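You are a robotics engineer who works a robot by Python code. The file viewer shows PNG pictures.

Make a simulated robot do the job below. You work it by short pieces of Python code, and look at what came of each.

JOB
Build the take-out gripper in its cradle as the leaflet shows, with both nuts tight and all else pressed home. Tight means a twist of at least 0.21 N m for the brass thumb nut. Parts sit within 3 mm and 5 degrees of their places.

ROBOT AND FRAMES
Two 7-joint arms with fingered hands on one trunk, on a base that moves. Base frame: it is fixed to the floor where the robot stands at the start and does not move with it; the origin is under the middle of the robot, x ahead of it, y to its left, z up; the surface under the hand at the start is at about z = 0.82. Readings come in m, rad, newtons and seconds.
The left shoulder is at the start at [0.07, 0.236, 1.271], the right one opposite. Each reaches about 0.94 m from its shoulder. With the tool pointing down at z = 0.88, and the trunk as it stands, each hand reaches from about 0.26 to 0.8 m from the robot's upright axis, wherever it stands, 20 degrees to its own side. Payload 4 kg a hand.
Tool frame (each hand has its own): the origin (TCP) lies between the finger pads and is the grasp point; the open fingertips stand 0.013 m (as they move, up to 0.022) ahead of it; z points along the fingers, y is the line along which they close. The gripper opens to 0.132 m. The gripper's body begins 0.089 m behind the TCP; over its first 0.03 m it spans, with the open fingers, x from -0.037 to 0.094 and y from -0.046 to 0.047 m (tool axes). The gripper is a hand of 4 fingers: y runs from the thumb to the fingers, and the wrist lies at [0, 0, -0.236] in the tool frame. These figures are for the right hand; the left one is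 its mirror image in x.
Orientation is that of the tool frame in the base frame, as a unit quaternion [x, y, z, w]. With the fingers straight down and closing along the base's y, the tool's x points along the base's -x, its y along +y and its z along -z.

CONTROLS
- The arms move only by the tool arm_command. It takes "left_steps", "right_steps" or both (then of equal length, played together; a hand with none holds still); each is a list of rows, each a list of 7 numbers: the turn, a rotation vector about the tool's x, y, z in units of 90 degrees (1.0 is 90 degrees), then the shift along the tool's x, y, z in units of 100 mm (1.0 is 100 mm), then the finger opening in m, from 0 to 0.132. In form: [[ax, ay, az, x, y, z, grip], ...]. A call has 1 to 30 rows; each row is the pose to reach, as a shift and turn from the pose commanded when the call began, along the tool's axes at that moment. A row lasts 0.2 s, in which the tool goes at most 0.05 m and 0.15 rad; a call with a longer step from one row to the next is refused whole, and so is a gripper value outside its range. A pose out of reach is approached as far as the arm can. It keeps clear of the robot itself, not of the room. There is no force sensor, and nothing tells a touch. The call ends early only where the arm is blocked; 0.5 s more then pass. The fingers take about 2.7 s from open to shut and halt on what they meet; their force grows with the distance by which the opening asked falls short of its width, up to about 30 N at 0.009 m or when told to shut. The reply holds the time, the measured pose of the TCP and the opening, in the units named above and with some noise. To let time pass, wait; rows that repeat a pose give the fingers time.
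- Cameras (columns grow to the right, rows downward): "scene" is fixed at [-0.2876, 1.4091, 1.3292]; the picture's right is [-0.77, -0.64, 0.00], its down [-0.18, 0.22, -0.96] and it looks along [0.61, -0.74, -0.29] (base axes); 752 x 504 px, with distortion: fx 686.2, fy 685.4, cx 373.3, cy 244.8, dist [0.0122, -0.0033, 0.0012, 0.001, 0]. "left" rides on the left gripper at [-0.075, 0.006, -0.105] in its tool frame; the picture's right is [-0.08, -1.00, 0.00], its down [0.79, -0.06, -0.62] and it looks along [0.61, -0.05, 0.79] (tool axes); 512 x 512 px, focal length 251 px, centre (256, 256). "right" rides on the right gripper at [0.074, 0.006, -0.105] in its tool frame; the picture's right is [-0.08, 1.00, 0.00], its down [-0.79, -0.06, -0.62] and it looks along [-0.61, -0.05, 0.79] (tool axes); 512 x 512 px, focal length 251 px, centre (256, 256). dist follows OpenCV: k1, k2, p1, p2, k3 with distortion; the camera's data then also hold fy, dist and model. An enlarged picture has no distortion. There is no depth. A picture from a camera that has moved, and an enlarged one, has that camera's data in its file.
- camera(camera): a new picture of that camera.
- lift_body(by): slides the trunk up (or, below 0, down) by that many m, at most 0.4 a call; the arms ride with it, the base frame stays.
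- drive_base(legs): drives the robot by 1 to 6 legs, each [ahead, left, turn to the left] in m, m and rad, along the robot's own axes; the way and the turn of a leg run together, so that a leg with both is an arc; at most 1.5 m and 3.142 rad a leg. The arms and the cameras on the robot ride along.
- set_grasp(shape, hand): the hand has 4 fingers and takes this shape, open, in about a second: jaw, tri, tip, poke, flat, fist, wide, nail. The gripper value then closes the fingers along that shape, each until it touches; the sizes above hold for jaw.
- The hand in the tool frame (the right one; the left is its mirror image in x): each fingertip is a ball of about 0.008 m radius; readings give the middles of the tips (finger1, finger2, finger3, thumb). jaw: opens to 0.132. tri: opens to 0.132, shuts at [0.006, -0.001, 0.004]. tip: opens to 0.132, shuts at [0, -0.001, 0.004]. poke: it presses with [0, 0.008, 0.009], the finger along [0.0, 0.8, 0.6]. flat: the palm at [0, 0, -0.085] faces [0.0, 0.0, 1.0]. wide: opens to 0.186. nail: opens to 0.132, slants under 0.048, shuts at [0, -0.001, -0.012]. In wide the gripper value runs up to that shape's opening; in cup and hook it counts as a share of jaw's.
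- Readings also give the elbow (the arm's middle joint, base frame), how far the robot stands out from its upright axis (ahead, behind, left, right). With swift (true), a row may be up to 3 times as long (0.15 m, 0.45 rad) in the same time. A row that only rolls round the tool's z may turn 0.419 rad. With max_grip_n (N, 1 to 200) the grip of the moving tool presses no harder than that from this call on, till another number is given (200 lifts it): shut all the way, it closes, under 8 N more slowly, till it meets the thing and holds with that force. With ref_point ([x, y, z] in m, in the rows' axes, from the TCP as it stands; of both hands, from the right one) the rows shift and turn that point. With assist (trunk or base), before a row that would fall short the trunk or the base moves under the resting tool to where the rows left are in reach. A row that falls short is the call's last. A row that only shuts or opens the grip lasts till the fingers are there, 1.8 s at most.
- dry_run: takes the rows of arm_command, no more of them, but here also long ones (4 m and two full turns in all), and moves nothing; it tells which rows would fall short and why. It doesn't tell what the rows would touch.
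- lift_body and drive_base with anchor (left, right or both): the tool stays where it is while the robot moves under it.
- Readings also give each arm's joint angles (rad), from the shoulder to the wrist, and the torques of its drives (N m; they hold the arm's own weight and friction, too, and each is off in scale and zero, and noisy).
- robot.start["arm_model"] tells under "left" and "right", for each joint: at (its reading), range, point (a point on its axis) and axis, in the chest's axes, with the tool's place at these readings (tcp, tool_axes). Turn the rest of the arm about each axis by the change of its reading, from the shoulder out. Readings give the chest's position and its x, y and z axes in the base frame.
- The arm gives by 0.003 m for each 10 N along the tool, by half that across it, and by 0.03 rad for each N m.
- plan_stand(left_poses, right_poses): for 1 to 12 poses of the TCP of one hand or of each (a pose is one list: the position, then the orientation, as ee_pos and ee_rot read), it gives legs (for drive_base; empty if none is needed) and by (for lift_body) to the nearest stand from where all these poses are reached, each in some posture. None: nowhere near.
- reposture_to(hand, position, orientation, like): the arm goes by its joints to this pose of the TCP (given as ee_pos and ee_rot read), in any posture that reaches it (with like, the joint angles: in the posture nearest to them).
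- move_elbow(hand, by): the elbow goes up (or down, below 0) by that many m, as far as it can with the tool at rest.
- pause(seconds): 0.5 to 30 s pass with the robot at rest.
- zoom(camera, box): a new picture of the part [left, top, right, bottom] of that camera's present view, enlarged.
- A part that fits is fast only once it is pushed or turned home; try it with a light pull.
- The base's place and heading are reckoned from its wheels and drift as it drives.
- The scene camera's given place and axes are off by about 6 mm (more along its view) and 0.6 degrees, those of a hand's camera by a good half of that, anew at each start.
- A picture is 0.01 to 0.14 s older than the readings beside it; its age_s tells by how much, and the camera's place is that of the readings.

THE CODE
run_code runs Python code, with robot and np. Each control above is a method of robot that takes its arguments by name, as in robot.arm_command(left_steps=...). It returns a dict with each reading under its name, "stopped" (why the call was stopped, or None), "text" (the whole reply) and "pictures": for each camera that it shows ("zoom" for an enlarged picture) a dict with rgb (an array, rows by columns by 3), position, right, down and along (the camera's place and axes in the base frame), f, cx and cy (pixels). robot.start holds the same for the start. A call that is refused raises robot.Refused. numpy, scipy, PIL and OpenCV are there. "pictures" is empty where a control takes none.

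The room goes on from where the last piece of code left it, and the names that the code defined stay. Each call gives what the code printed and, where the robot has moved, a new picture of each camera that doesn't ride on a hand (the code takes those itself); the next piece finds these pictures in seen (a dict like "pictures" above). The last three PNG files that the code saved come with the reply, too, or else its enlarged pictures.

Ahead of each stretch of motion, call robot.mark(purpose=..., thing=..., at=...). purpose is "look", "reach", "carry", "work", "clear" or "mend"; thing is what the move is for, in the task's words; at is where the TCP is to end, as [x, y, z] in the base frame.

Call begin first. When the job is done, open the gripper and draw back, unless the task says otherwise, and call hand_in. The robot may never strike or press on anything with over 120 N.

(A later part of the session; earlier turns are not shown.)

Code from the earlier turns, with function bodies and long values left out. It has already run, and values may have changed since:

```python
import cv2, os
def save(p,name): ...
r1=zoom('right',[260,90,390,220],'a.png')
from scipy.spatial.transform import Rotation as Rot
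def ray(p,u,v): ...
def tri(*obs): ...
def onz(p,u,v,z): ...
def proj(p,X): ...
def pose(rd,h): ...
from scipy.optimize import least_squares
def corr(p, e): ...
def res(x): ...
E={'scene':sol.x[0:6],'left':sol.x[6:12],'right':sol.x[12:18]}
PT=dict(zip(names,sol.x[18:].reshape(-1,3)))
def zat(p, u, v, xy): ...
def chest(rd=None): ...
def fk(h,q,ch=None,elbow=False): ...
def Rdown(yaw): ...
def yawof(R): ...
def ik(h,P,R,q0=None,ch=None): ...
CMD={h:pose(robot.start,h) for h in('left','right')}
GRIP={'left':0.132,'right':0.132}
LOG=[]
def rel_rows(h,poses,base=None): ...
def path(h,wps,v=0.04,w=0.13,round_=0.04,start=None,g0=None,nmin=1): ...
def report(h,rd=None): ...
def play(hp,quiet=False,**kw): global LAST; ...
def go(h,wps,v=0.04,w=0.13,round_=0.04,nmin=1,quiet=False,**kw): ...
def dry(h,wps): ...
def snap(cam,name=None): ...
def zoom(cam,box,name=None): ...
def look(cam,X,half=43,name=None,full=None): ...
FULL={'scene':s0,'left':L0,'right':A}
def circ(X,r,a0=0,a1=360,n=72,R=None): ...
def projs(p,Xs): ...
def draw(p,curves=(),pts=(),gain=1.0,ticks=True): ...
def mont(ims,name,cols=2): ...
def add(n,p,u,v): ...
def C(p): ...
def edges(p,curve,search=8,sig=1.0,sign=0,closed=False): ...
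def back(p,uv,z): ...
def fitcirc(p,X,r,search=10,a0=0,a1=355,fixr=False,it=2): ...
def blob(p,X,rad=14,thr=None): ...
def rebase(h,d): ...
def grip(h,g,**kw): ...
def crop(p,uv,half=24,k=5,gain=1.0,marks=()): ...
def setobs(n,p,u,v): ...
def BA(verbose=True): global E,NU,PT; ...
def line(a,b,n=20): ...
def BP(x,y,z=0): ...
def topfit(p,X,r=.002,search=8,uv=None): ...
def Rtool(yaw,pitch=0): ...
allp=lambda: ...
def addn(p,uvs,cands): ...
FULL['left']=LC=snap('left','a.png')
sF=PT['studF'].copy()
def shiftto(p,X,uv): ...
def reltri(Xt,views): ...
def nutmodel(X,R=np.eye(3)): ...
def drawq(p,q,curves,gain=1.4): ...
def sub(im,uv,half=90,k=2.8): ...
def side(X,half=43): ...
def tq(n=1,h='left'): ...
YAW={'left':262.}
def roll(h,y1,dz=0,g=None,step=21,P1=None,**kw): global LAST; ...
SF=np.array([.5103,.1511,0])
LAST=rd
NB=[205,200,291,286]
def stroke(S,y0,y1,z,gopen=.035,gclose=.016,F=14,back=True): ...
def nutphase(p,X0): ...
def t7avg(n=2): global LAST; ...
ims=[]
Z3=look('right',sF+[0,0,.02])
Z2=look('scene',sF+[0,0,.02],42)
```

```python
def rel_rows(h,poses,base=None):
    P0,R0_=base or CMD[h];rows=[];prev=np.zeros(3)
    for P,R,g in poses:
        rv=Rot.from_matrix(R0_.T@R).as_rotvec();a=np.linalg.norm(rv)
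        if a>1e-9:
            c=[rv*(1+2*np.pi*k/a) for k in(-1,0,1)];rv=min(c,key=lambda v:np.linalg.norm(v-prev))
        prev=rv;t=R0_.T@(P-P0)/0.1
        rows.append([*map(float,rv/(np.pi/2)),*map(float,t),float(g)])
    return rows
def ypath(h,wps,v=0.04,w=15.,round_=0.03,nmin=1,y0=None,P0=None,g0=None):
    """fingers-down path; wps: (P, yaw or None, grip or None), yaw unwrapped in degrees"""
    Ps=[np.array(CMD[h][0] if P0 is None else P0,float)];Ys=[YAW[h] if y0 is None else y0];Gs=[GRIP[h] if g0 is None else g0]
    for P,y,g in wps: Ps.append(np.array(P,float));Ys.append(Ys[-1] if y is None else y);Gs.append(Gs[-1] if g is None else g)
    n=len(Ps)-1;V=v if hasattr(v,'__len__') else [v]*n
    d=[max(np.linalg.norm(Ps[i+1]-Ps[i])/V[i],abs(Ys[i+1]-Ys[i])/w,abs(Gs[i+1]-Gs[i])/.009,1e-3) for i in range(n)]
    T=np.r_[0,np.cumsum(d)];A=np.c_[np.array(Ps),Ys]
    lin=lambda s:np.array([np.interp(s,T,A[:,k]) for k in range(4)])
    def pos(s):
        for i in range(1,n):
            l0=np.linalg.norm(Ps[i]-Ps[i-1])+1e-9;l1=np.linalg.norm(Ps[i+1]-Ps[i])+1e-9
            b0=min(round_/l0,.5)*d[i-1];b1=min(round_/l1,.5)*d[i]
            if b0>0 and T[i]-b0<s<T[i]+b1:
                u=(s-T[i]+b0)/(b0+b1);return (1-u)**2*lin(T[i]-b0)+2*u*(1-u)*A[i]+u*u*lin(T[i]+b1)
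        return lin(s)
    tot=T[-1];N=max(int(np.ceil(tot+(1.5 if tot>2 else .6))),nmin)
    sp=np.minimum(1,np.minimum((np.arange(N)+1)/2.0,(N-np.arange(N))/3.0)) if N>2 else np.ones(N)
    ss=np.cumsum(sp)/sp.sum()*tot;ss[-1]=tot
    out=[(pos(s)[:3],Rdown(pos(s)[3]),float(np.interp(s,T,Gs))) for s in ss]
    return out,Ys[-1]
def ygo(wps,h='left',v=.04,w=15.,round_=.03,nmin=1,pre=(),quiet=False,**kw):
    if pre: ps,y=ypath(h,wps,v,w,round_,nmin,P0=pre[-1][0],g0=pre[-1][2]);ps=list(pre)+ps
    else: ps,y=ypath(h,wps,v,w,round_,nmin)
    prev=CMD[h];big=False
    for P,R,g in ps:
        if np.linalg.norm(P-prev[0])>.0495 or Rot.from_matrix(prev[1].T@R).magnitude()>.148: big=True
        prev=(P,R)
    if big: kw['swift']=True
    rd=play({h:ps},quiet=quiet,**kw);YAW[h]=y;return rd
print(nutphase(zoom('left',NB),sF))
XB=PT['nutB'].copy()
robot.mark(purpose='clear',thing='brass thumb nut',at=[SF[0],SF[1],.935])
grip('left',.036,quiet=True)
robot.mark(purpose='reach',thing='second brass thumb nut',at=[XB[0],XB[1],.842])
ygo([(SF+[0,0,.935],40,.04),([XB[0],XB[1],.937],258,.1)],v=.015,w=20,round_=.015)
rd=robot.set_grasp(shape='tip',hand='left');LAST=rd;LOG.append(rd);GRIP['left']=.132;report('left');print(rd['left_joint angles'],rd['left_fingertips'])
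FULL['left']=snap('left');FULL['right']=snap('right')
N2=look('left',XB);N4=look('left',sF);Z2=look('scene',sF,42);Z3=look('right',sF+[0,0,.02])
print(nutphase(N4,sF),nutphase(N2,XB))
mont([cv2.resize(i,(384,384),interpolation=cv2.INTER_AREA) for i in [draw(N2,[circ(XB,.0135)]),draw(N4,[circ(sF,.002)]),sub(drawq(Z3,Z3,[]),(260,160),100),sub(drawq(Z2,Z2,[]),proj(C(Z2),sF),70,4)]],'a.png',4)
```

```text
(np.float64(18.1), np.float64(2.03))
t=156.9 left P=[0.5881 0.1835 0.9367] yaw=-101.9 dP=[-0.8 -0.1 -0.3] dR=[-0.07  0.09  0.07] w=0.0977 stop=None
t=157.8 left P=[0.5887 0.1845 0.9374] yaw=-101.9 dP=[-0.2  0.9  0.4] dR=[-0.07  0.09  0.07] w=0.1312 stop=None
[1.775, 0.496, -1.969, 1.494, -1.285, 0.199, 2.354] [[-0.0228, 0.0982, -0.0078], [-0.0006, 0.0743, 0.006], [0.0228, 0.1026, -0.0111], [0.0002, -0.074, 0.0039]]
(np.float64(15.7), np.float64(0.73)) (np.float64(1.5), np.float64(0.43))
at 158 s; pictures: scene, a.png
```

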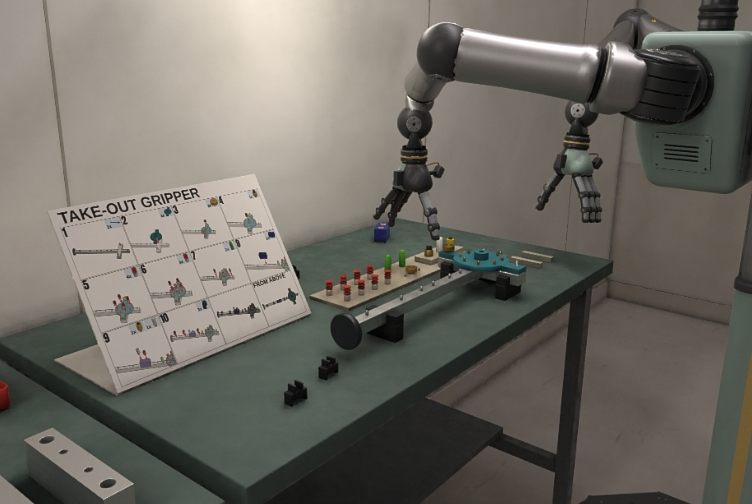

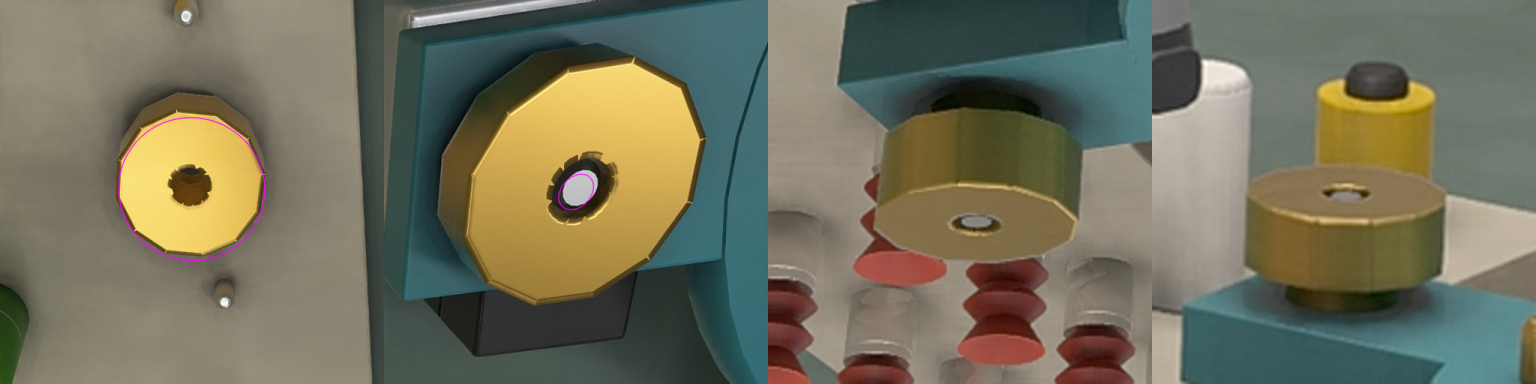

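```python
Y,rr,e=topfit(N4,sF,.002,6,(261,250));add('studF',N4,*proj(C(N4),Y))
X,rr,e=fitcirc(N2,XB,.0133,12);add('nutB',N2,*proj(C(N2),X))
BA(False);XB=PT['nutB'].copy();print(XB)
R=Rdown(258);Pg=XB+R[:,1]*.002;Pg[2]=XB[2]-.0005
ygo([(Pg+[0,0,.085],258,.08),(Pg+[0,0,.04],258,.044),(Pg,258,.042)],v=[.03,.03,.012])
FULL['left']=snap('left');N2=look('left',XB)
X,rr,e=fitcirc(N2,XB,.0133,20,it=3);P,Rm=pose(LAST,'left');print('nut in tool',Rm.T@(X-P),rr,e,LAST['left_fingertips'])
save(draw(N2,[circ(X,rr)]),'a.png')
```

```text
big green2 right 0.0 [5.8 2.1]
[0.5888 0.1833 0.8427]
t=161.4 left P=[0.591  0.1824 0.844 ] yaw=-101.9 dP=[ 0.3 -0.5  1.8] dR=[-0.07  0.09  0.07] w=0.0406 stop=None
nut in tool [ 0.0001 -0.002   0.0013] 0.0132783028880827 0.279283743658708 [[-0.023, 0.0994, -0.0096], [0.0, 0.0285, 0.0053], [0.0234, 0.102, -0.0122], [0.0006, -0.029, 0.003]]
at 161 s; pictures: scene, a.png
```

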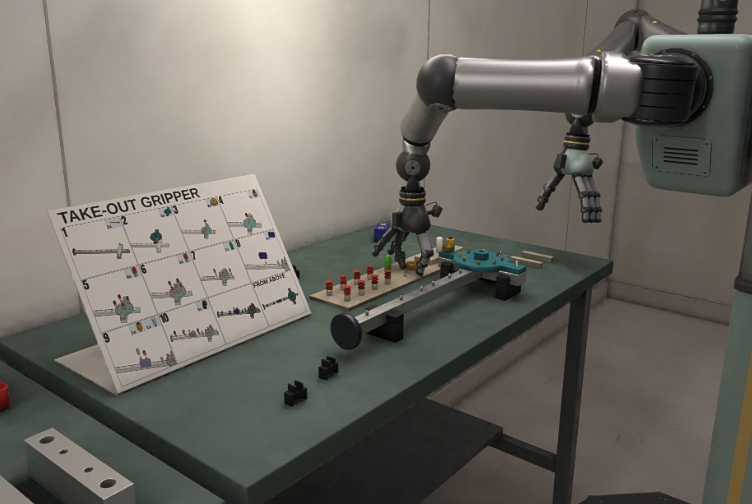

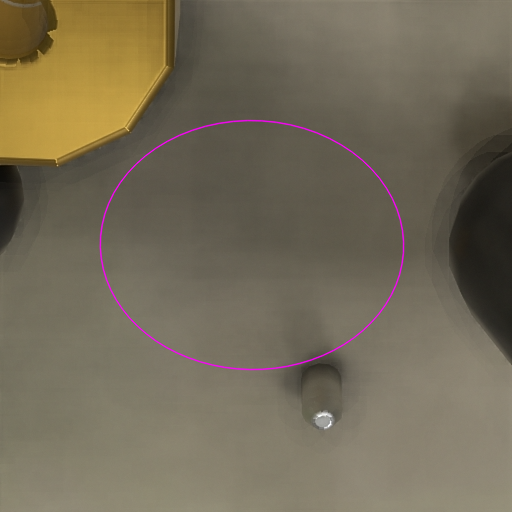

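```python
save(FULL['left'],'a.png');look('scene',XB+[0,0,.015],42,'b.png');FULL['right']=snap('right');look('right',XB,43,'c.png')
print(LAST['left_joint torques'],LAST['text'][:300])
```

```text
[24.93, 0.16, 7.3, -1.02, 0.09, -0.2, 0.16] t: 161.4
left_ee_pos: [0.591, 0.1824, 0.844]
left_ee_rot: [0.777, 0.63, -0.001, 0.0]
left_gripper_width: 0.0406
left_shape: tip
left_fingertips: [[-0.023, 0.0994, -0.0096], [0.0, 0.0285, 0.0053], [0.0234, 0.102, -0.0122], [0.0006, -0.029, 0.003]]
left_joint angles: [1.627, 0.445, -2.035, 1.391, -1.1
at 161 s; pictures: a.png, b.png, c.png
```

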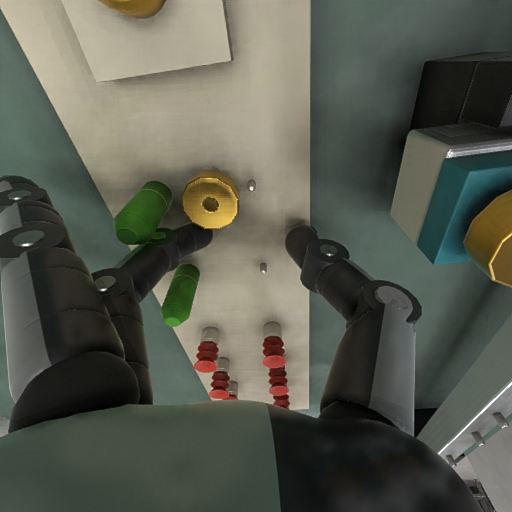

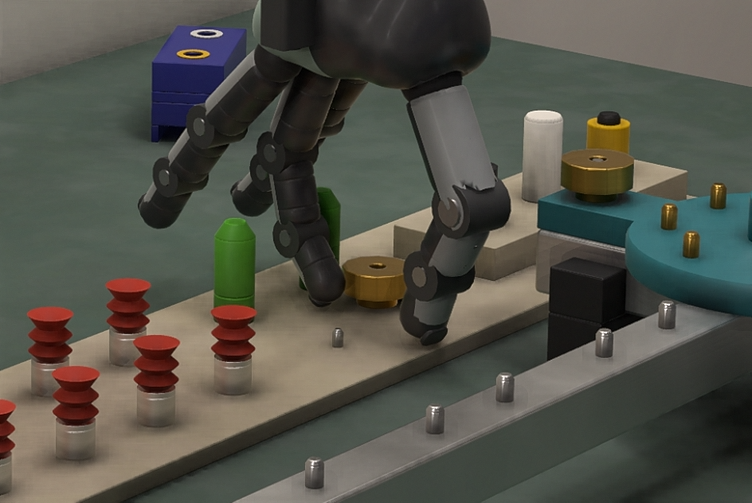

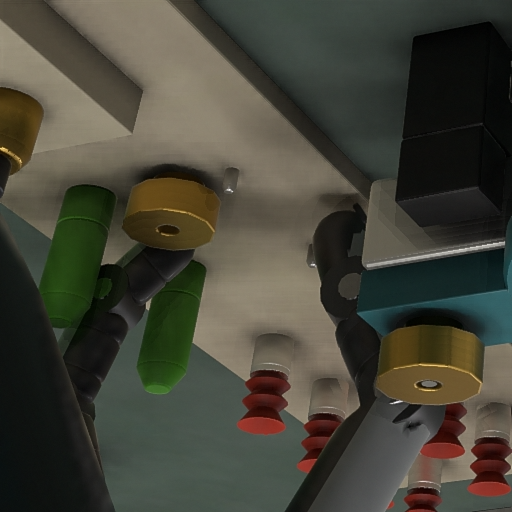

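```python
G=FULL['left']
Xb=back(G,np.array([[211.,204.]]),XB[2])[0]
N2=look('left',Xb);X,rr,e=fitcirc(N2,Xb,.0133,20,it=3);print(X,rr,e,nutphase(N2,X));XB2=X
Zs=look('scene',XB+[0,0,.015],42);Zr=look('right',XB+[.02,0,0],43)
def gm(X): return [circ(X,.0045),circ(X-[0,0,.0075],.008),circ(X-[0,0,.040],.008)]
cur=gm(PT['green1'])+gm(PT['green2'])+[circ(X,.0135)]
N5=look('left',PT['green1']+[0,0,-.015],55)
mont([draw(N5,cur),draw(Zr,cur),draw(Zs,cur)[:,100:612]],'a.png',3)
for uv in((251,186),(263,268)): print(back(G,np.array([uv],float),.835))
```

```text
[0.605  0.1584 0.8427] 0.012814713479099921 0.11919993068161278 (np.float64(5.2), np.float64(1.24))
[[0.5855 0.1548 0.835 ]]
[[0.5855 0.2067 0.835 ]]
at 161 s; pictures: a.png
```

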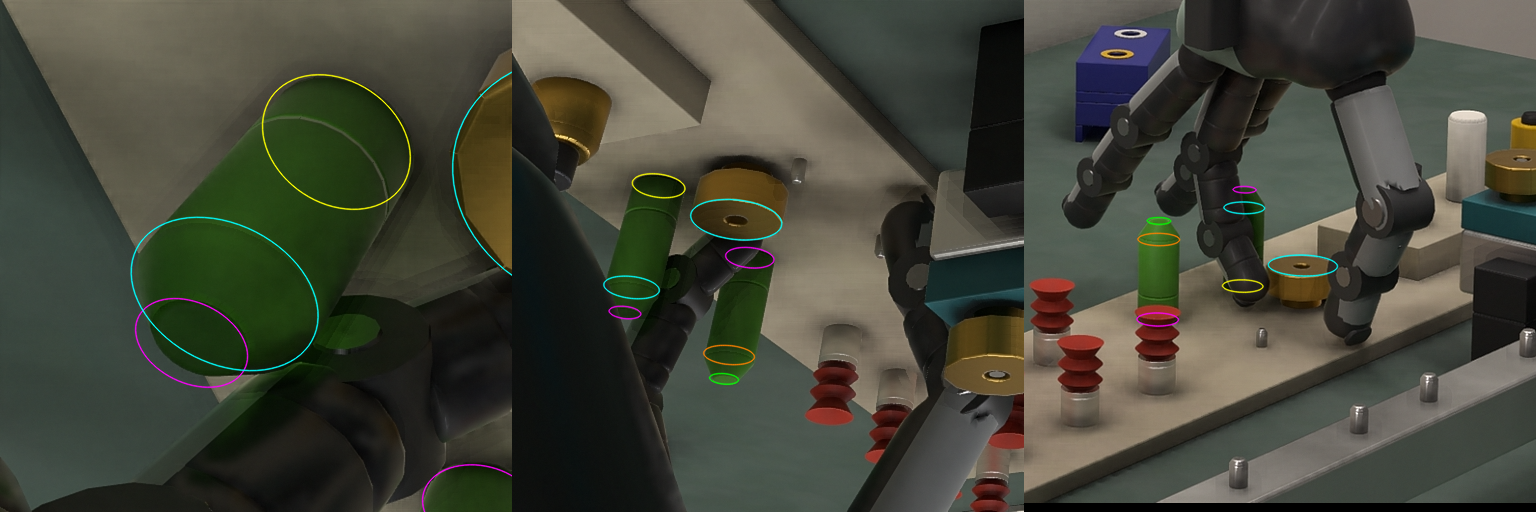

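```python
print(back(r1,np.array([(54,206),(424,182),(404,309),(59,335)],float),.842))
robot.mark(purpose='mend',thing='second brass thumb nut',at=[XB2[0],XB2[1],.842])
P0=CMD['left'][0].copy()
R=Rdown(230);Pg=XB2+R[:,1]*.001;Pg[2]=XB[2]-.001
ygo([(P0+[-.002,.003,.008],258,.042),(P0+[-.002,.003,.046],258,.042),(Pg+[0,0,.046],230,.042)],v=[.006,.015,.012],w=8,round_=.008)
FULL['left']=snap('left','b.png');N2=look('left',XB2)
X,rr,e=fitcirc(N2,XB2,.0133,20,it=3);print(X-XB2,rr,e,LAST['left_fingertips'])
N5=look('left',PT['green1']+[0,0,-.015],55)
mont([draw(N2,[circ(X,rr)]),draw(N5,cur)],'a.png')
```

```text
[[ 0.5828 -0.038   0.842 ]
 [ 0.5857  0.1059  0.842 ]
 [ 0.6353  0.107   0.842 ]
 [ 0.6347 -0.0379  0.842 ]]
t=163.6 left P=[0.6075 0.1578 0.8883] yaw=-130.1 dP=[1.7 0.1 0.6] dR=[ 0.16  0.2  -0.1 ] w=0.0410 stop=None
[0.001 0.001 0.   ] 0.012984282612842766 0.10814701162397986 [[-0.0229, 0.0964, -0.0078], [-0.0002, 0.0288, 0.0048], [0.0234, 0.102, -0.0122], [0.0006, -0.029, 0.003]]
at 164 s; pictures: scene, b.png, a.png
```

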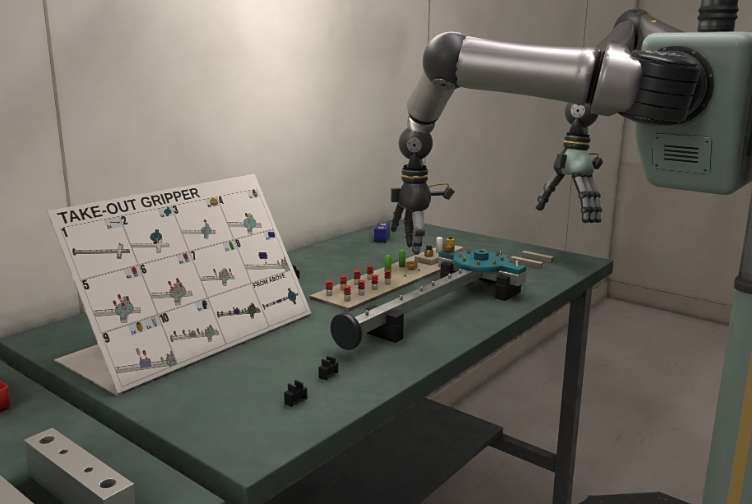

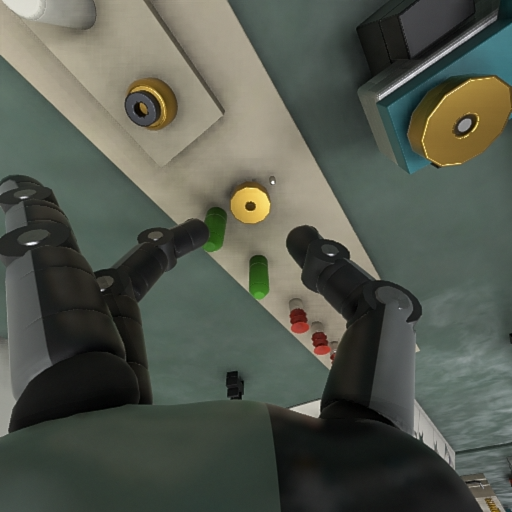

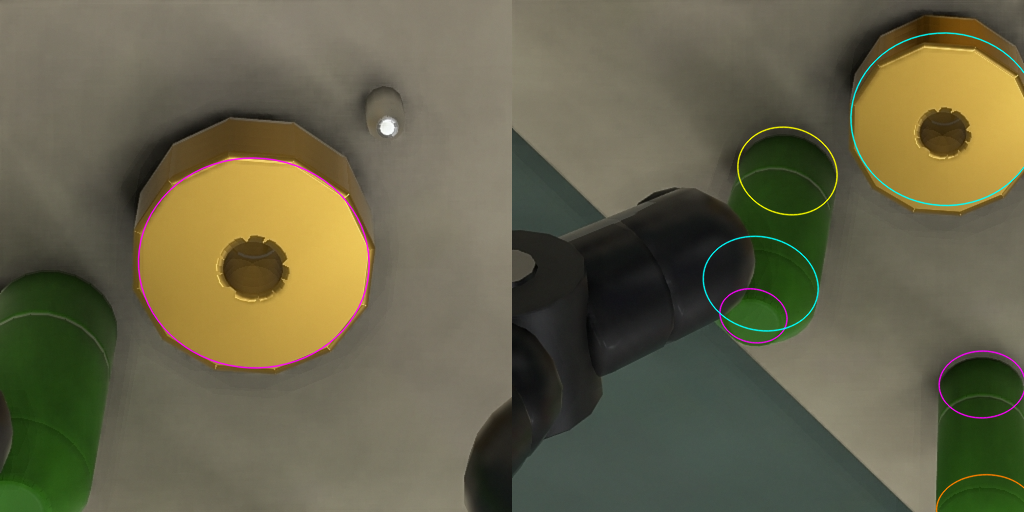

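```python
P,Rm=pose(LAST,'left');d=X+R[:,1]*.001-P;print(d)
Pg=CMD['left'][0]+[d[0],d[1],0];Pg[2]=XB[2]-.001
ygo([(Pg+[0,0,.03],230,.042),(Pg,230,.042)],v=.01)
FULL['left']=snap('left');N2=look('left',XB2)
X,rr,e=fitcirc(N2,XB2,.0133,20,it=3);P,Rm=pose(LAST,'left');print('nut in tool',Rm.T@(X-P),rr,e)
if e<.2 and np.linalg.norm((X-P)[:2])<.003:
    grip('left',.015,max_grip_n=200);print(LAST['left_fingertips'])
N3=look('left',XB2)
mont([draw(N2,[circ(X,rr)]),N3],'a.png')
```

```text
[-0.0007  0.0009 -0.0456]
t=165.4 left P=[0.606  0.1588 0.8425] yaw=-129.9 dP=[0.9 0.2 0.8] dR=[0.16 0.2  0.05] w=0.0409 stop=None
nut in tool [-0.0008 -0.0008 -0.0002] 0.012807128327255677 0.12874923304966096
t=166.7 left P=[0.6058 0.158  0.8422] yaw=-130.1 dP=[ 0.7 -0.6  0.5] dR=[ 0.11  0.3  -0.1 ] w=0.0150 stop=None
[[-0.0232, 0.0896, -0.0034], [0.0005, 0.0013, -0.0015], [0.0228, 0.0919, -0.0043], [0.0003, -0.012, -0.0001]]
at 167 s; pictures: scene, a.png
```

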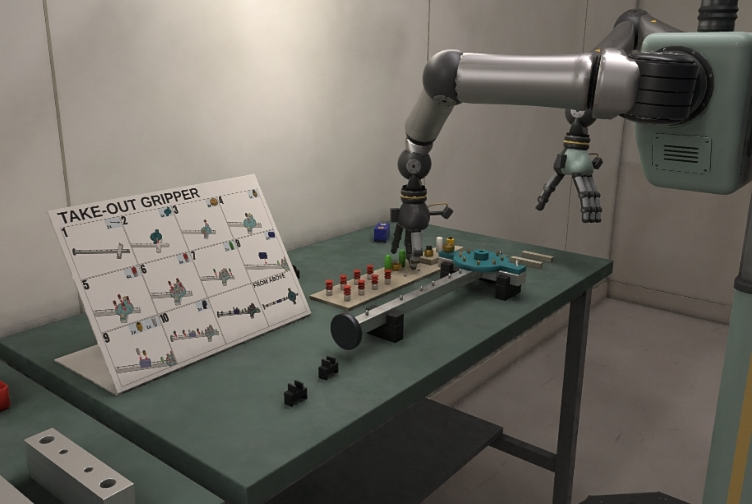

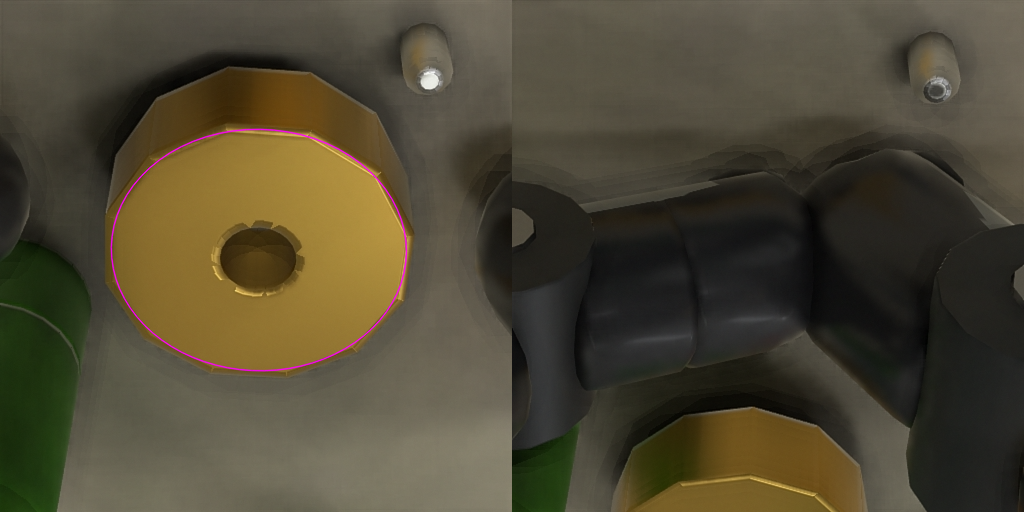

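```python
G=FULL['left']=snap('left','a.png');look('scene',XB+[0,0,.015],42,'b.png')
def tofull(p,uv): return (np.array(uv)-[p['cx'],p['cy']])/p['f']*251.1+256
print('second try, nut centre px',tofull(N2,(258,258)))
X1,_,_=fitcirc(dict(LC),back(LC,np.array([[247.,243.]]),.8425)[0],.0133,3);print('first nut px',proj(C(LC),X1))
```

```text
second try, nut centre px [249.3315 244.1412]
first nut px [247.5912 243.6888]
at 167 s; pictures: a.png, b.png
```

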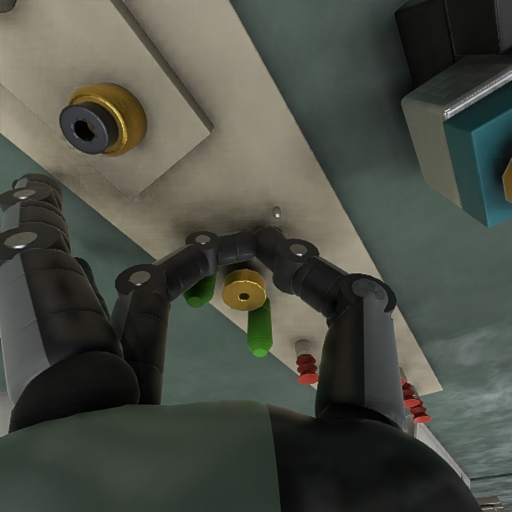

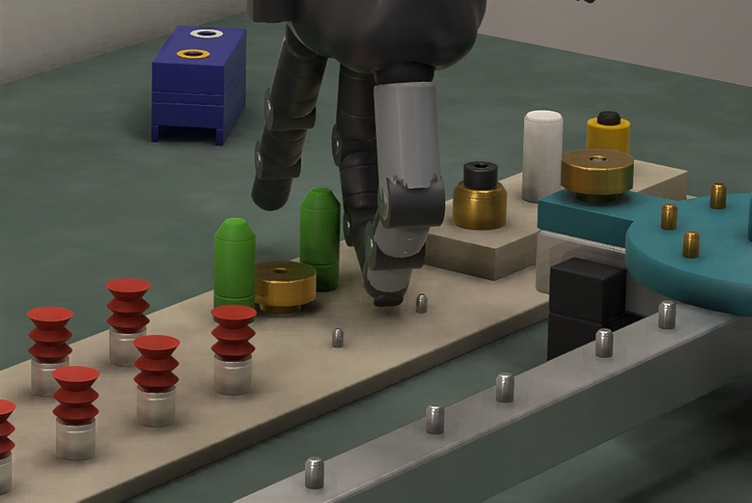

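```python
Xb=back(G,np.array([[244.,296.]]),XB[2])[0]
N2=look('left',Xb);X,rr,e=fitcirc(N2,Xb,.0133,16,it=3);print(X,rr,e,nutphase(N2,X));XB3=X
print(np.linalg.norm((X-PT['green2'])[:2]),np.linalg.norm((X-PT['green1'])[:2]),PT['green1'],PT['green2'])
Zs=look('scene',XB+[0,0,.015],42);print(tri((C(Zs),282,271),(C(N2),*proj(C(N2),X))))
save(draw(N2,[circ(X,rr)]),'a.png')
```

```text
[0.6301 0.1891 0.8427] 0.01335546731514632 0.15635281608469656 (np.float64(18.1), np.float64(1.22))
0.022886225744464635 0.033140737573613965 [0.6355 0.1564 0.8674] [0.6356 0.2114 0.8674]
(array([0.6297, 0.1888, 0.8429]), [0.2, 0.2])
at 167 s; pictures: a.png
```

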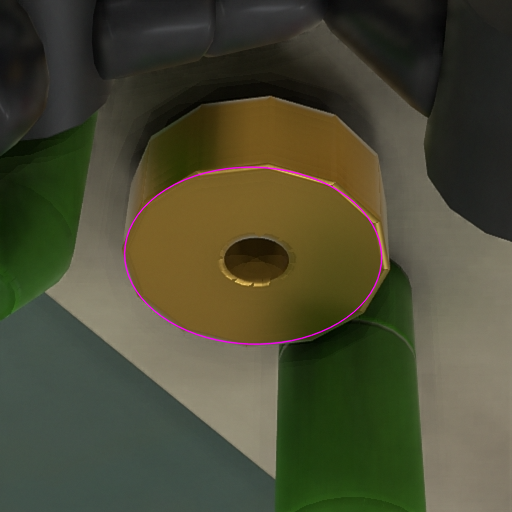

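```python
robot.mark(purpose='mend',thing='second brass thumb nut',at=[XB3[0],XB3[1],.842])
P0=CMD['left'][0].copy()
R=Rdown(243);Pg=np.array([.6299,.1889,.8415])+R[:,1]*.0005
ygo([(P0+[0,0,.012],230,.02),(P0+[0,0,.046],230,.038),(Pg+[0,0,.046],243,.041),(Pg+[0,0,.022],243,.041)],v=[.008,.015,.012,.012],w=8,round_=.008)
FULL['left']=snap('left');N2=look('left',XB3)
X,rr,e=fitcirc(N2,XB3,.0133,20,it=3);P,Rm=pose(LAST,'left');print('nut in tool',Rm.T@(X-P),rr,e,LAST['left_fingertips'])
mont([FULL['left'],draw(N2,[circ(X,rr)])],'a.png')
```

```text
t=169.3 left P=[0.6286 0.1895 0.8634] yaw=-117.2 dP=[-1.7  0.8 -0.1] dR=[ 0.08  0.32 -0.17] w=0.0405 stop=None
nut in tool [0.0002 0.0018 0.0207] 0.013369874594245244 0.18619533332386137 [[-0.0225, 0.1028, -0.0136], [-0.0002, 0.0283, 0.0045], [0.0238, 0.1035, -0.0125], [0.0004, -0.031, 0.0039]]
at 169 s; pictures: scene, a.png
```

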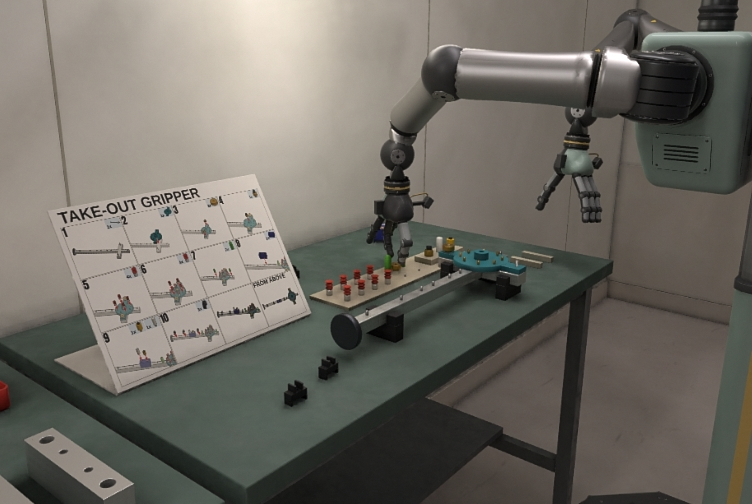

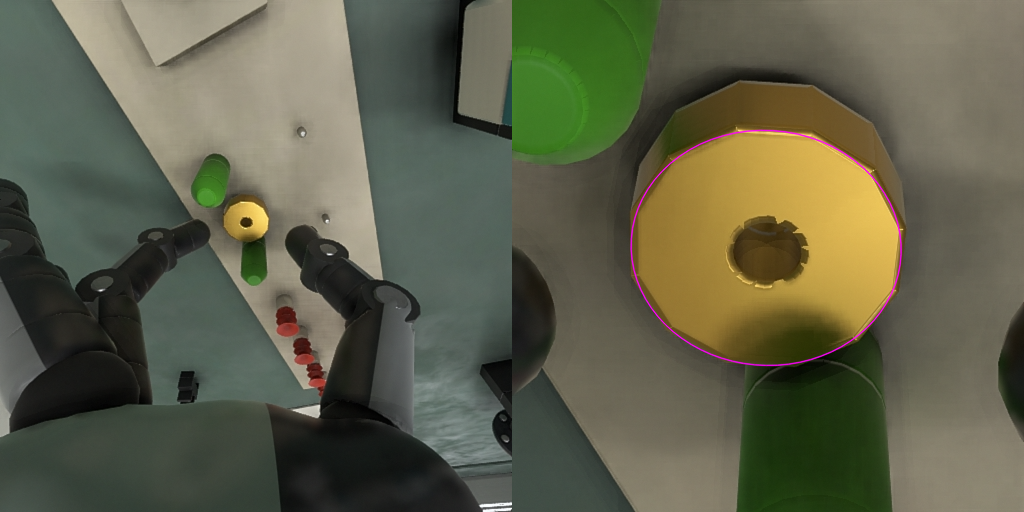

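```python
def tipcur(p,h='left',r=.008):
    rd=p['rd'];P,Rm=pose(rd,h);out=[];q=corr(p,E[p['cam']])
    for t in np.array(rd[h+'_fingertips'])[[1,3]]:
        c=P+Rm@t;d=c-q['position'];d/=np.linalg.norm(d);a=np.cross(d,[0,0,1]);a/=np.linalg.norm(a)
        out.append(circ(c,r,R=np.c_[a,np.cross(d,a),d]))
    return out
F1=zoom('left',[170,195,256,281]);F2=zoom('left',[265,200,351,286])
mont([drawq(p,corr(p,E['left']),tipcur(p),1.8) for p in(F1,F2,N3)],'a.png',3)
```

```text
at 169 s; pictures: a.png
```

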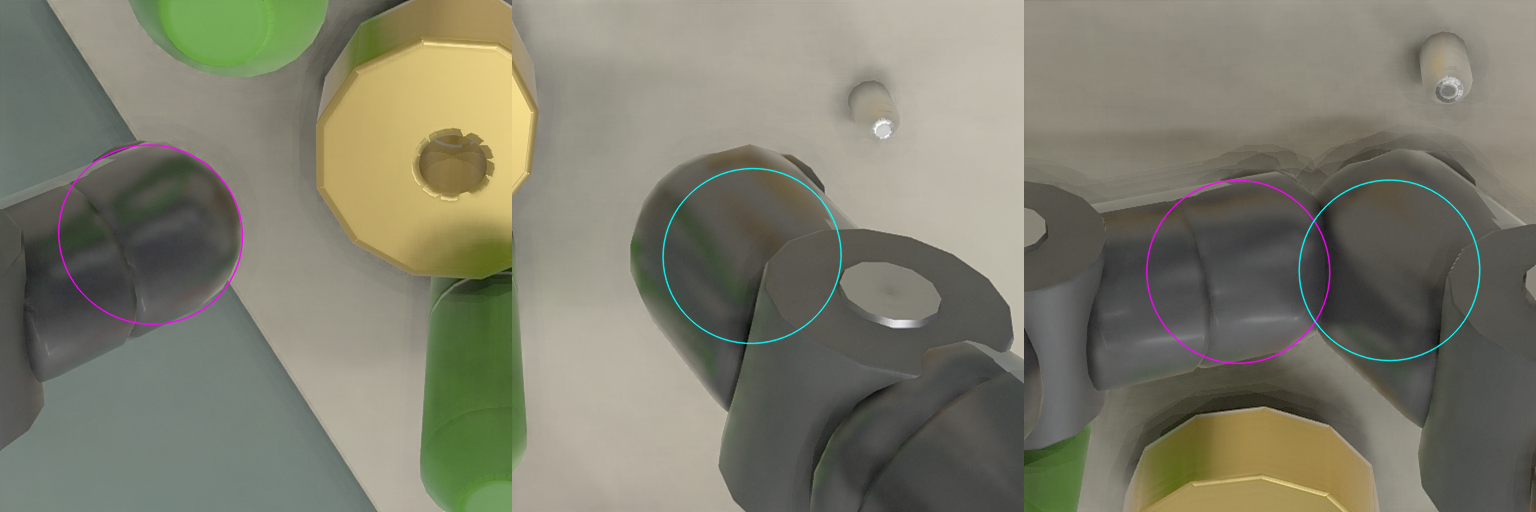

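```python
R=CMD['left'][1]
Pg=CMD['left'][0]+R[:,1]*.002+R[:,0]*.0002;Pg[2]=.8430
ygo([(Pg+[0,0,.012],243,.04),(Pg,243,.038)],v=.007)
FULL['left']=snap('left');N2=look('left',XB3)
X,rr,e=fitcirc(N2,XB3,.0133,20,it=3);P,Rm=pose(LAST,'left');print('nut in tool',Rm.T@(X-P),rr,e,LAST['left_fingertips'])
if e<.25 and np.linalg.norm((X-P)[:2])<.002:
    grip('left',0.0,max_grip_n=5);print(LAST['left_fingertips'])
N3=look('left',XB3)
mont([draw(N2,[circ(X,rr)]),N3],'a.png')
```

```text
t=170.6 left P=[0.6319 0.1882 0.8432] yaw=-117.2 dP=[-0.3  0.3  0.2] dR=[ 0.08  0.32 -0.17] w=0.0378 stop=None
nut in tool [ 0.001  -0.0008  0.0005] 0.01334932350472895 0.14763066321478763 [[-0.0231, 0.1021, -0.0121], [0.0005, 0.0263, 0.0054], [0.0234, 0.1011, -0.0121], [-0.0004, -0.0277, 0.0039]]
t=172.1 left P=[0.632  0.1882 0.8433] yaw=-117.2 dP=[-0.2  0.3  0.3] dR=[ 0.08  0.32 -0.17] w=0.0232 stop=None
[[-0.0229, 0.0951, -0.0058], [0.0003, 0.0198, 0.0044], [0.023, 0.0944, -0.0049], [-0.0005, -0.0202, 0.0041]]
at 172 s; pictures: scene, a.png
```

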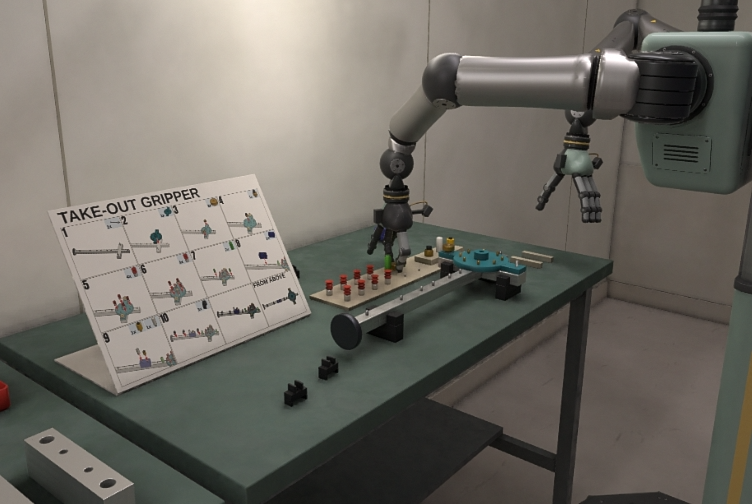

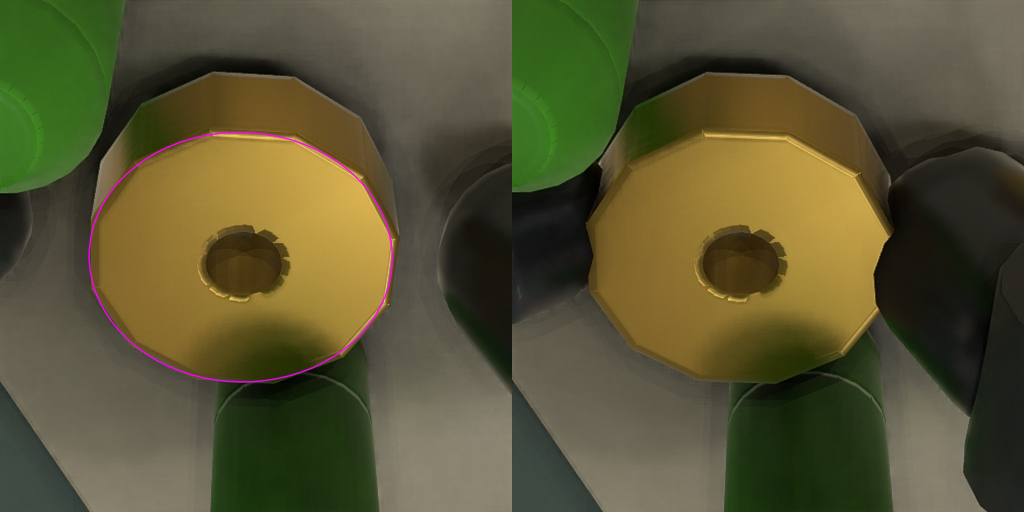

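```python
sN=PT['studN'].copy()
robot.mark(purpose='carry',thing='second brass thumb nut',at=[sN[0],sN[1],.906])
P0=CMD['left'][0].copy();R=CMD['left'][1]
ygo([(P0+[0,0,.014]-R[:,0]*.001,None,None)],v=.006,quiet=True)
print(LAST['left_gripper_width'],LAST['left_fingertips'])
if LAST['left_gripper_width']>.02:
    ygo([([P0[0],P0[1],.948],240,None),([sN[0],sN[1],.944],215,None)],v=[.02,.035],w=7,round_=.04)
print(LAST['left_fingertips'],LAST['left_joint angles'])
Z1,Z3,Z2=side(sN+[0,0,.02]);Z1=look('left',CMD['left'][0]+[0,0,-.012],43)
pts=[sN,CMD['left'][0]]
mont([draw(Z1,pts=pts),draw(Z3,pts=pts),draw(Z2,pts=pts)[:,120:632]],'a.png',3)
```

```text
0.0232 [[-0.0225, 0.0907, -0.0029], [0.0003, 0.0198, 0.0044], [0.0232, 0.0918, -0.0035], [-0.0005, -0.0202, 0.0041]]
t=176.8 left P=[0.3394 0.153  0.9441] yaw=-144.8 dP=[-1.3  1.5  0.1] dR=[-0.03  0.11  0.17] w=0.0234 stop=None
[[-0.0225, 0.0907, -0.0029], [0.0003, 0.0198, 0.0044], [0.0232, 0.0918, -0.0035], [-0.0005, -0.0202, 0.0041]] [1.885, 0.634, -1.979, 2.447, -1.239, -0.002, 2.374]
at 177 s; pictures: scene, a.png
```

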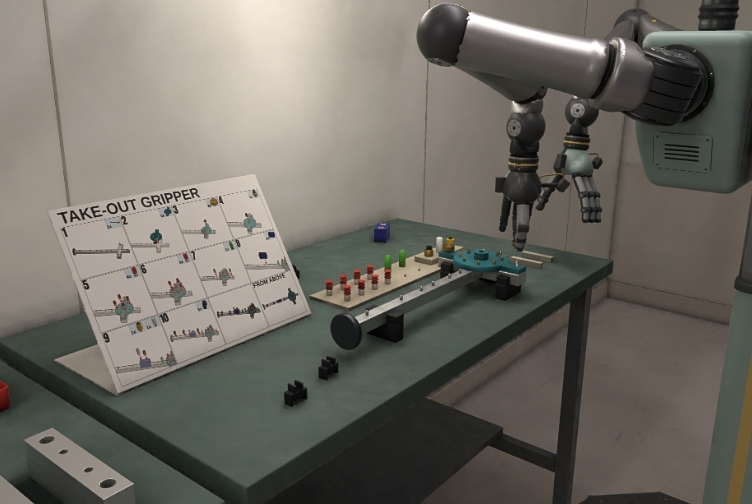

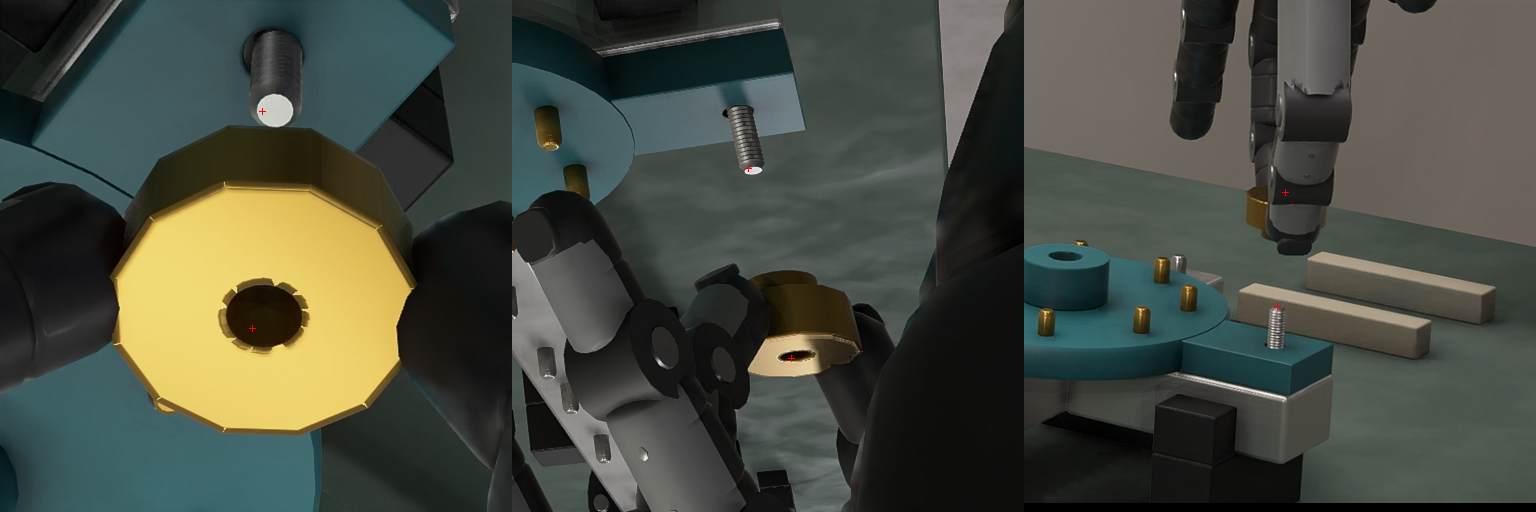

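```python
X,rr,e=topfit(Z1,sN,.002,6,(275,110));uL=proj(C(Z1),X);add('studN',Z1,*uL)
uR=(242,171);uS=(373,308)
Xn,er=reltri(sN,[(Z1,(264,315),uL),(Z3,(285,356),uR),(Z2,(382.5,193),uS)]);print(Xn-sN,er)
def nutmodel(X,R=np.eye(3)): return [circ(X,.0135,R=R),circ(X-R[:,2]*.0098,.0137,R=R),circ(X-R[:,2]*.014,.008,R=R),circ(X,.0032,R=R)]
m=nutmodel(Xn)+[circ(sN,.002)]
mont([drawq(Z1,shiftto(Z1,sN,uL),m),sub(drawq(Z3,shiftto(Z3,sN,uR),m),(285,325)),sub(drawq(Z2,shiftto(Z2,sN,uS),m),(378,250))],'a.png',3)
```

```text
[-0.0003 -0.0011  0.0412] [0.3, 0.4, 0.5]
at 177 s; pictures: a.png
```

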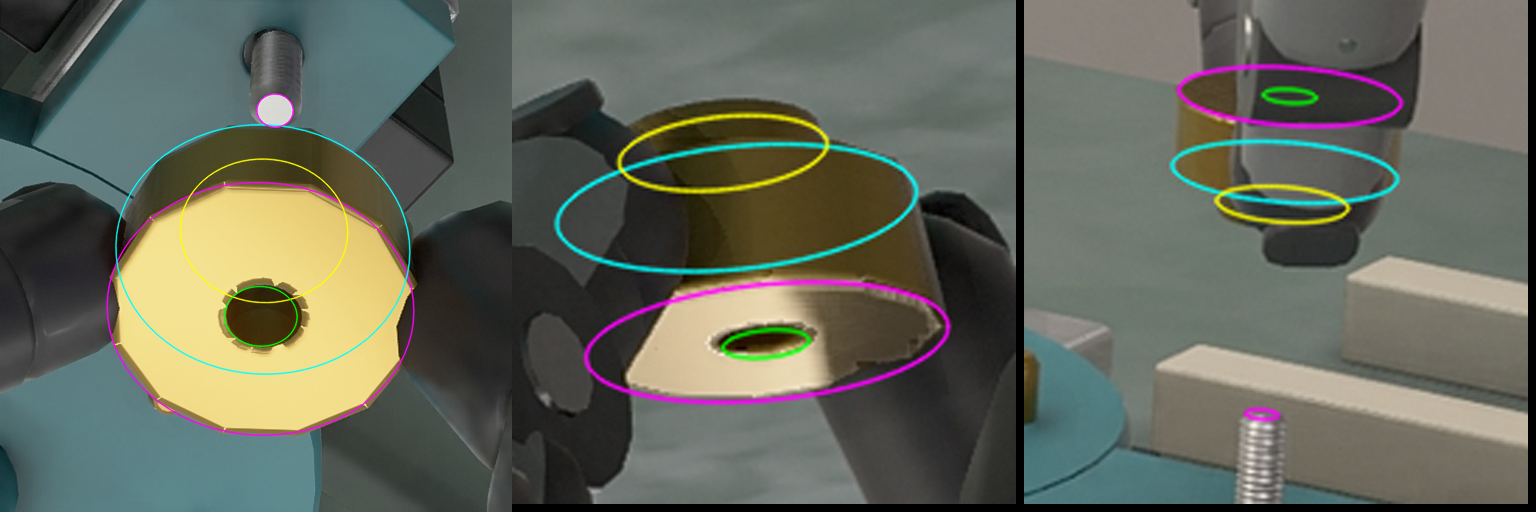

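```python
P0=CMD['left'][0].copy();d=sN-Xn
ygo([(P0+[d[0],d[1],-.012],None,None),(P0+[d[0],d[1],-.0245],None,None)],v=.008)
Z1,Z3,Z2=side(sN+[0,0,.02])
m=nutmodel(sN+[0,0,.0165])+[circ(sN,.002)]
mont([sub(drawq(Z3,shiftto(Z3,sN,uR),m),(255,210)),sub(drawq(Z2,shiftto(Z2,sN,uS),m),(375,290))],'a.png',2)
```

```text
t=178.1 left P=[0.3408 0.1516 0.9188] yaw=-144.8 dP=[-0.2 -1.  -0.7] dR=[0.04 0.25 0.17] w=0.0234 stop=None
at 178 s; pictures: scene, a.png
```

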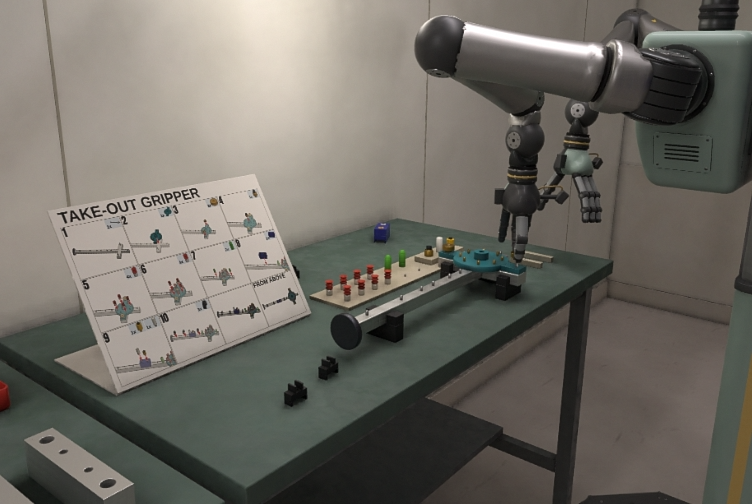

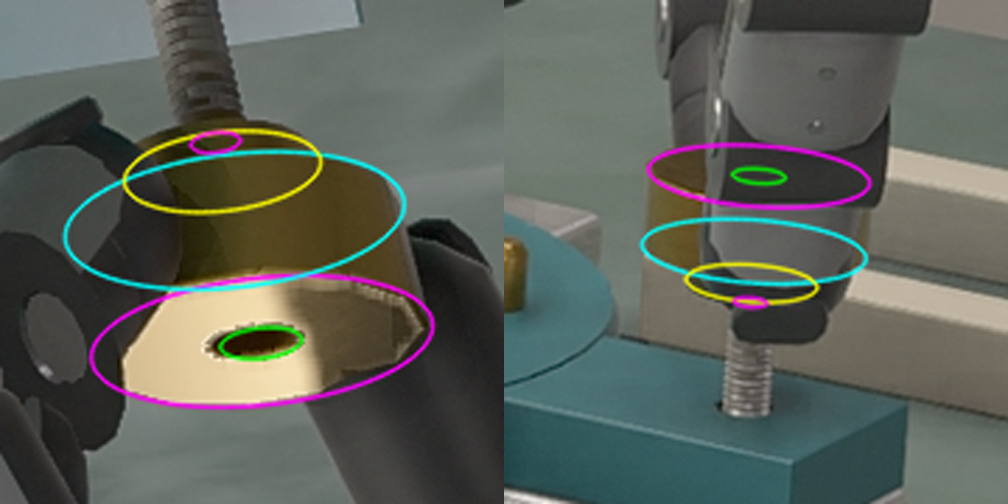

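```python
P0=CMD['left'][0].copy()
ygo([(P0+[0,0,-.0128],None,None)],v=.0025)
print(LAST['left_fingertips'],LAST['left_joint torques'])
Z1,Z3,Z2=side(sN+[0,0,.02])
m=nutmodel(sN+[0,0,.0053])+[circ(sN,.002)]
mont([zoom('left',NB),sub(drawq(Z3,shiftto(Z3,sN,uR),m),(245,180)),sub(drawq(Z2,shiftto(Z2,sN,uS),m),(375,310))],'a.png',3)
```

```text
t=179.7 left P=[0.3413 0.1518 0.9078] yaw=-144.8 dP=[ 0.3 -0.8  1.1] dR=[-0.03  0.11  0.17] w=0.0234 stop=None
[[-0.0225, 0.0907, -0.0029], [0.0003, 0.0198, 0.0044], [0.0232, 0.0918, -0.0035], [-0.0005, -0.0202, 0.0041]] [16.86, -0.43, 5.52, 0.05, -0.29, -0.39, 0.12]
at 180 s; pictures: scene, a.png
```

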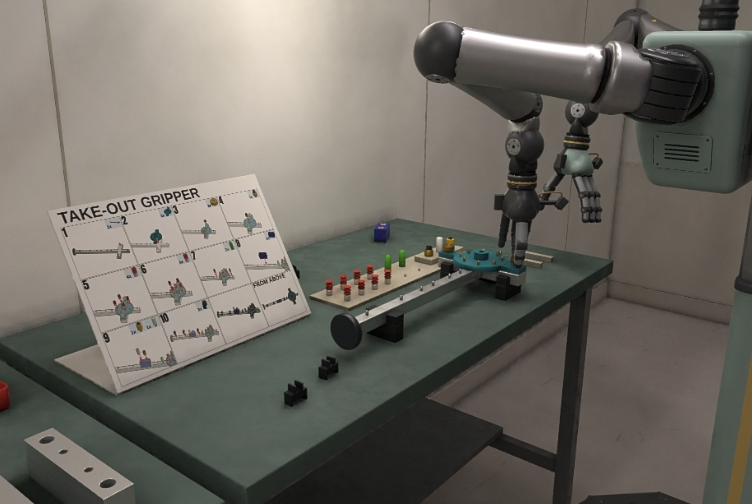

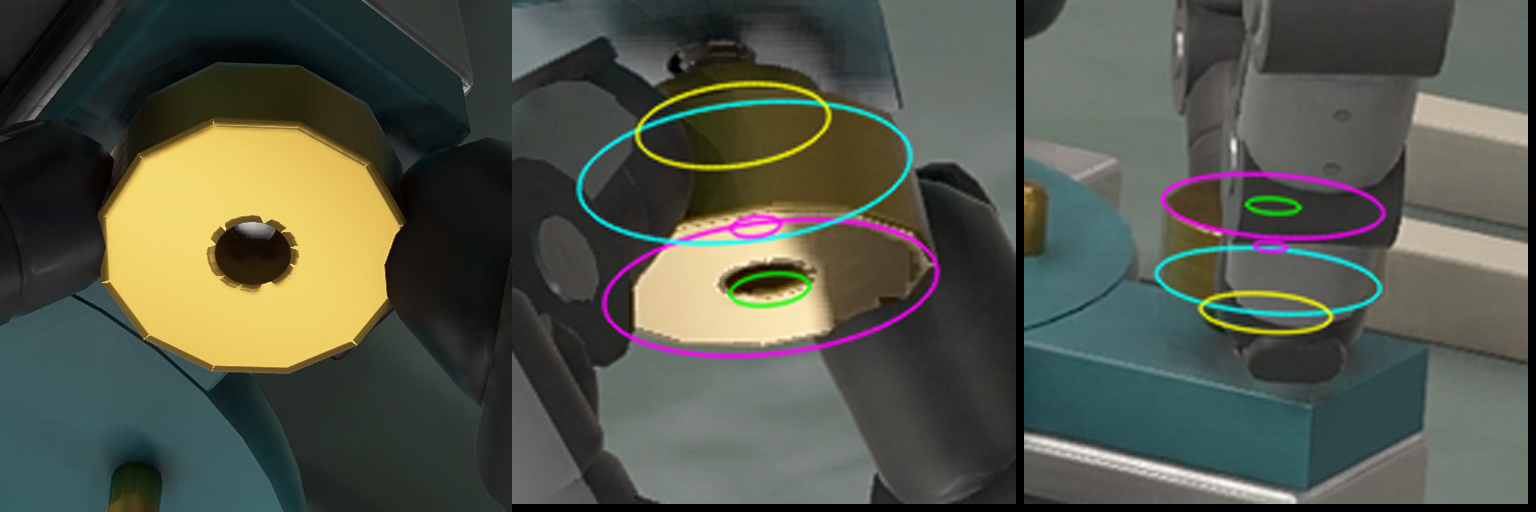

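```python
robot.mark(purpose='work',thing='second brass thumb nut',at=list(map(float,CMD['left'][0])))
Za=zoom('left',NB)
roll('left',-45,step=20,max_grip_n=7)
print(LAST['left_fingertips'],LAST['left_joint torques'],LAST['left_joint angles'])
Zb=zoom('left',NB);print(nutphase(Za,sN+[0,0,.005]),nutphase(Zb,sN+[0,0,.0045]))
FULL['left']=snap('left')
mont([Za,Zb,FULL['left']],'a.png',3)
```

```text
t=183.1 left P=[0.3412 0.1517 0.9075] yaw=-45.3 dP=[ 0.2 -0.9  0.8] dR=[ 0.    0.   -0.28] w=0.0226 stop=None
[[-0.0227, 0.0827, 0.002], [-0.0001, 0.0171, 0.0047], [0.0229, 0.0821, 0.0033], [-0.0001, -0.0194, 0.0033]] [18.39, -0.55, 5.36, -0.17, -0.76, -0.38, 0.08] [1.936, 0.553, -2.192, 2.41, -1.058, -0.093, -2.194]
(np.float64(21.9), np.float64(0.62)) (np.float64(5.0), np.float64(1.07))
at 183 s; pictures: scene, a.png
```

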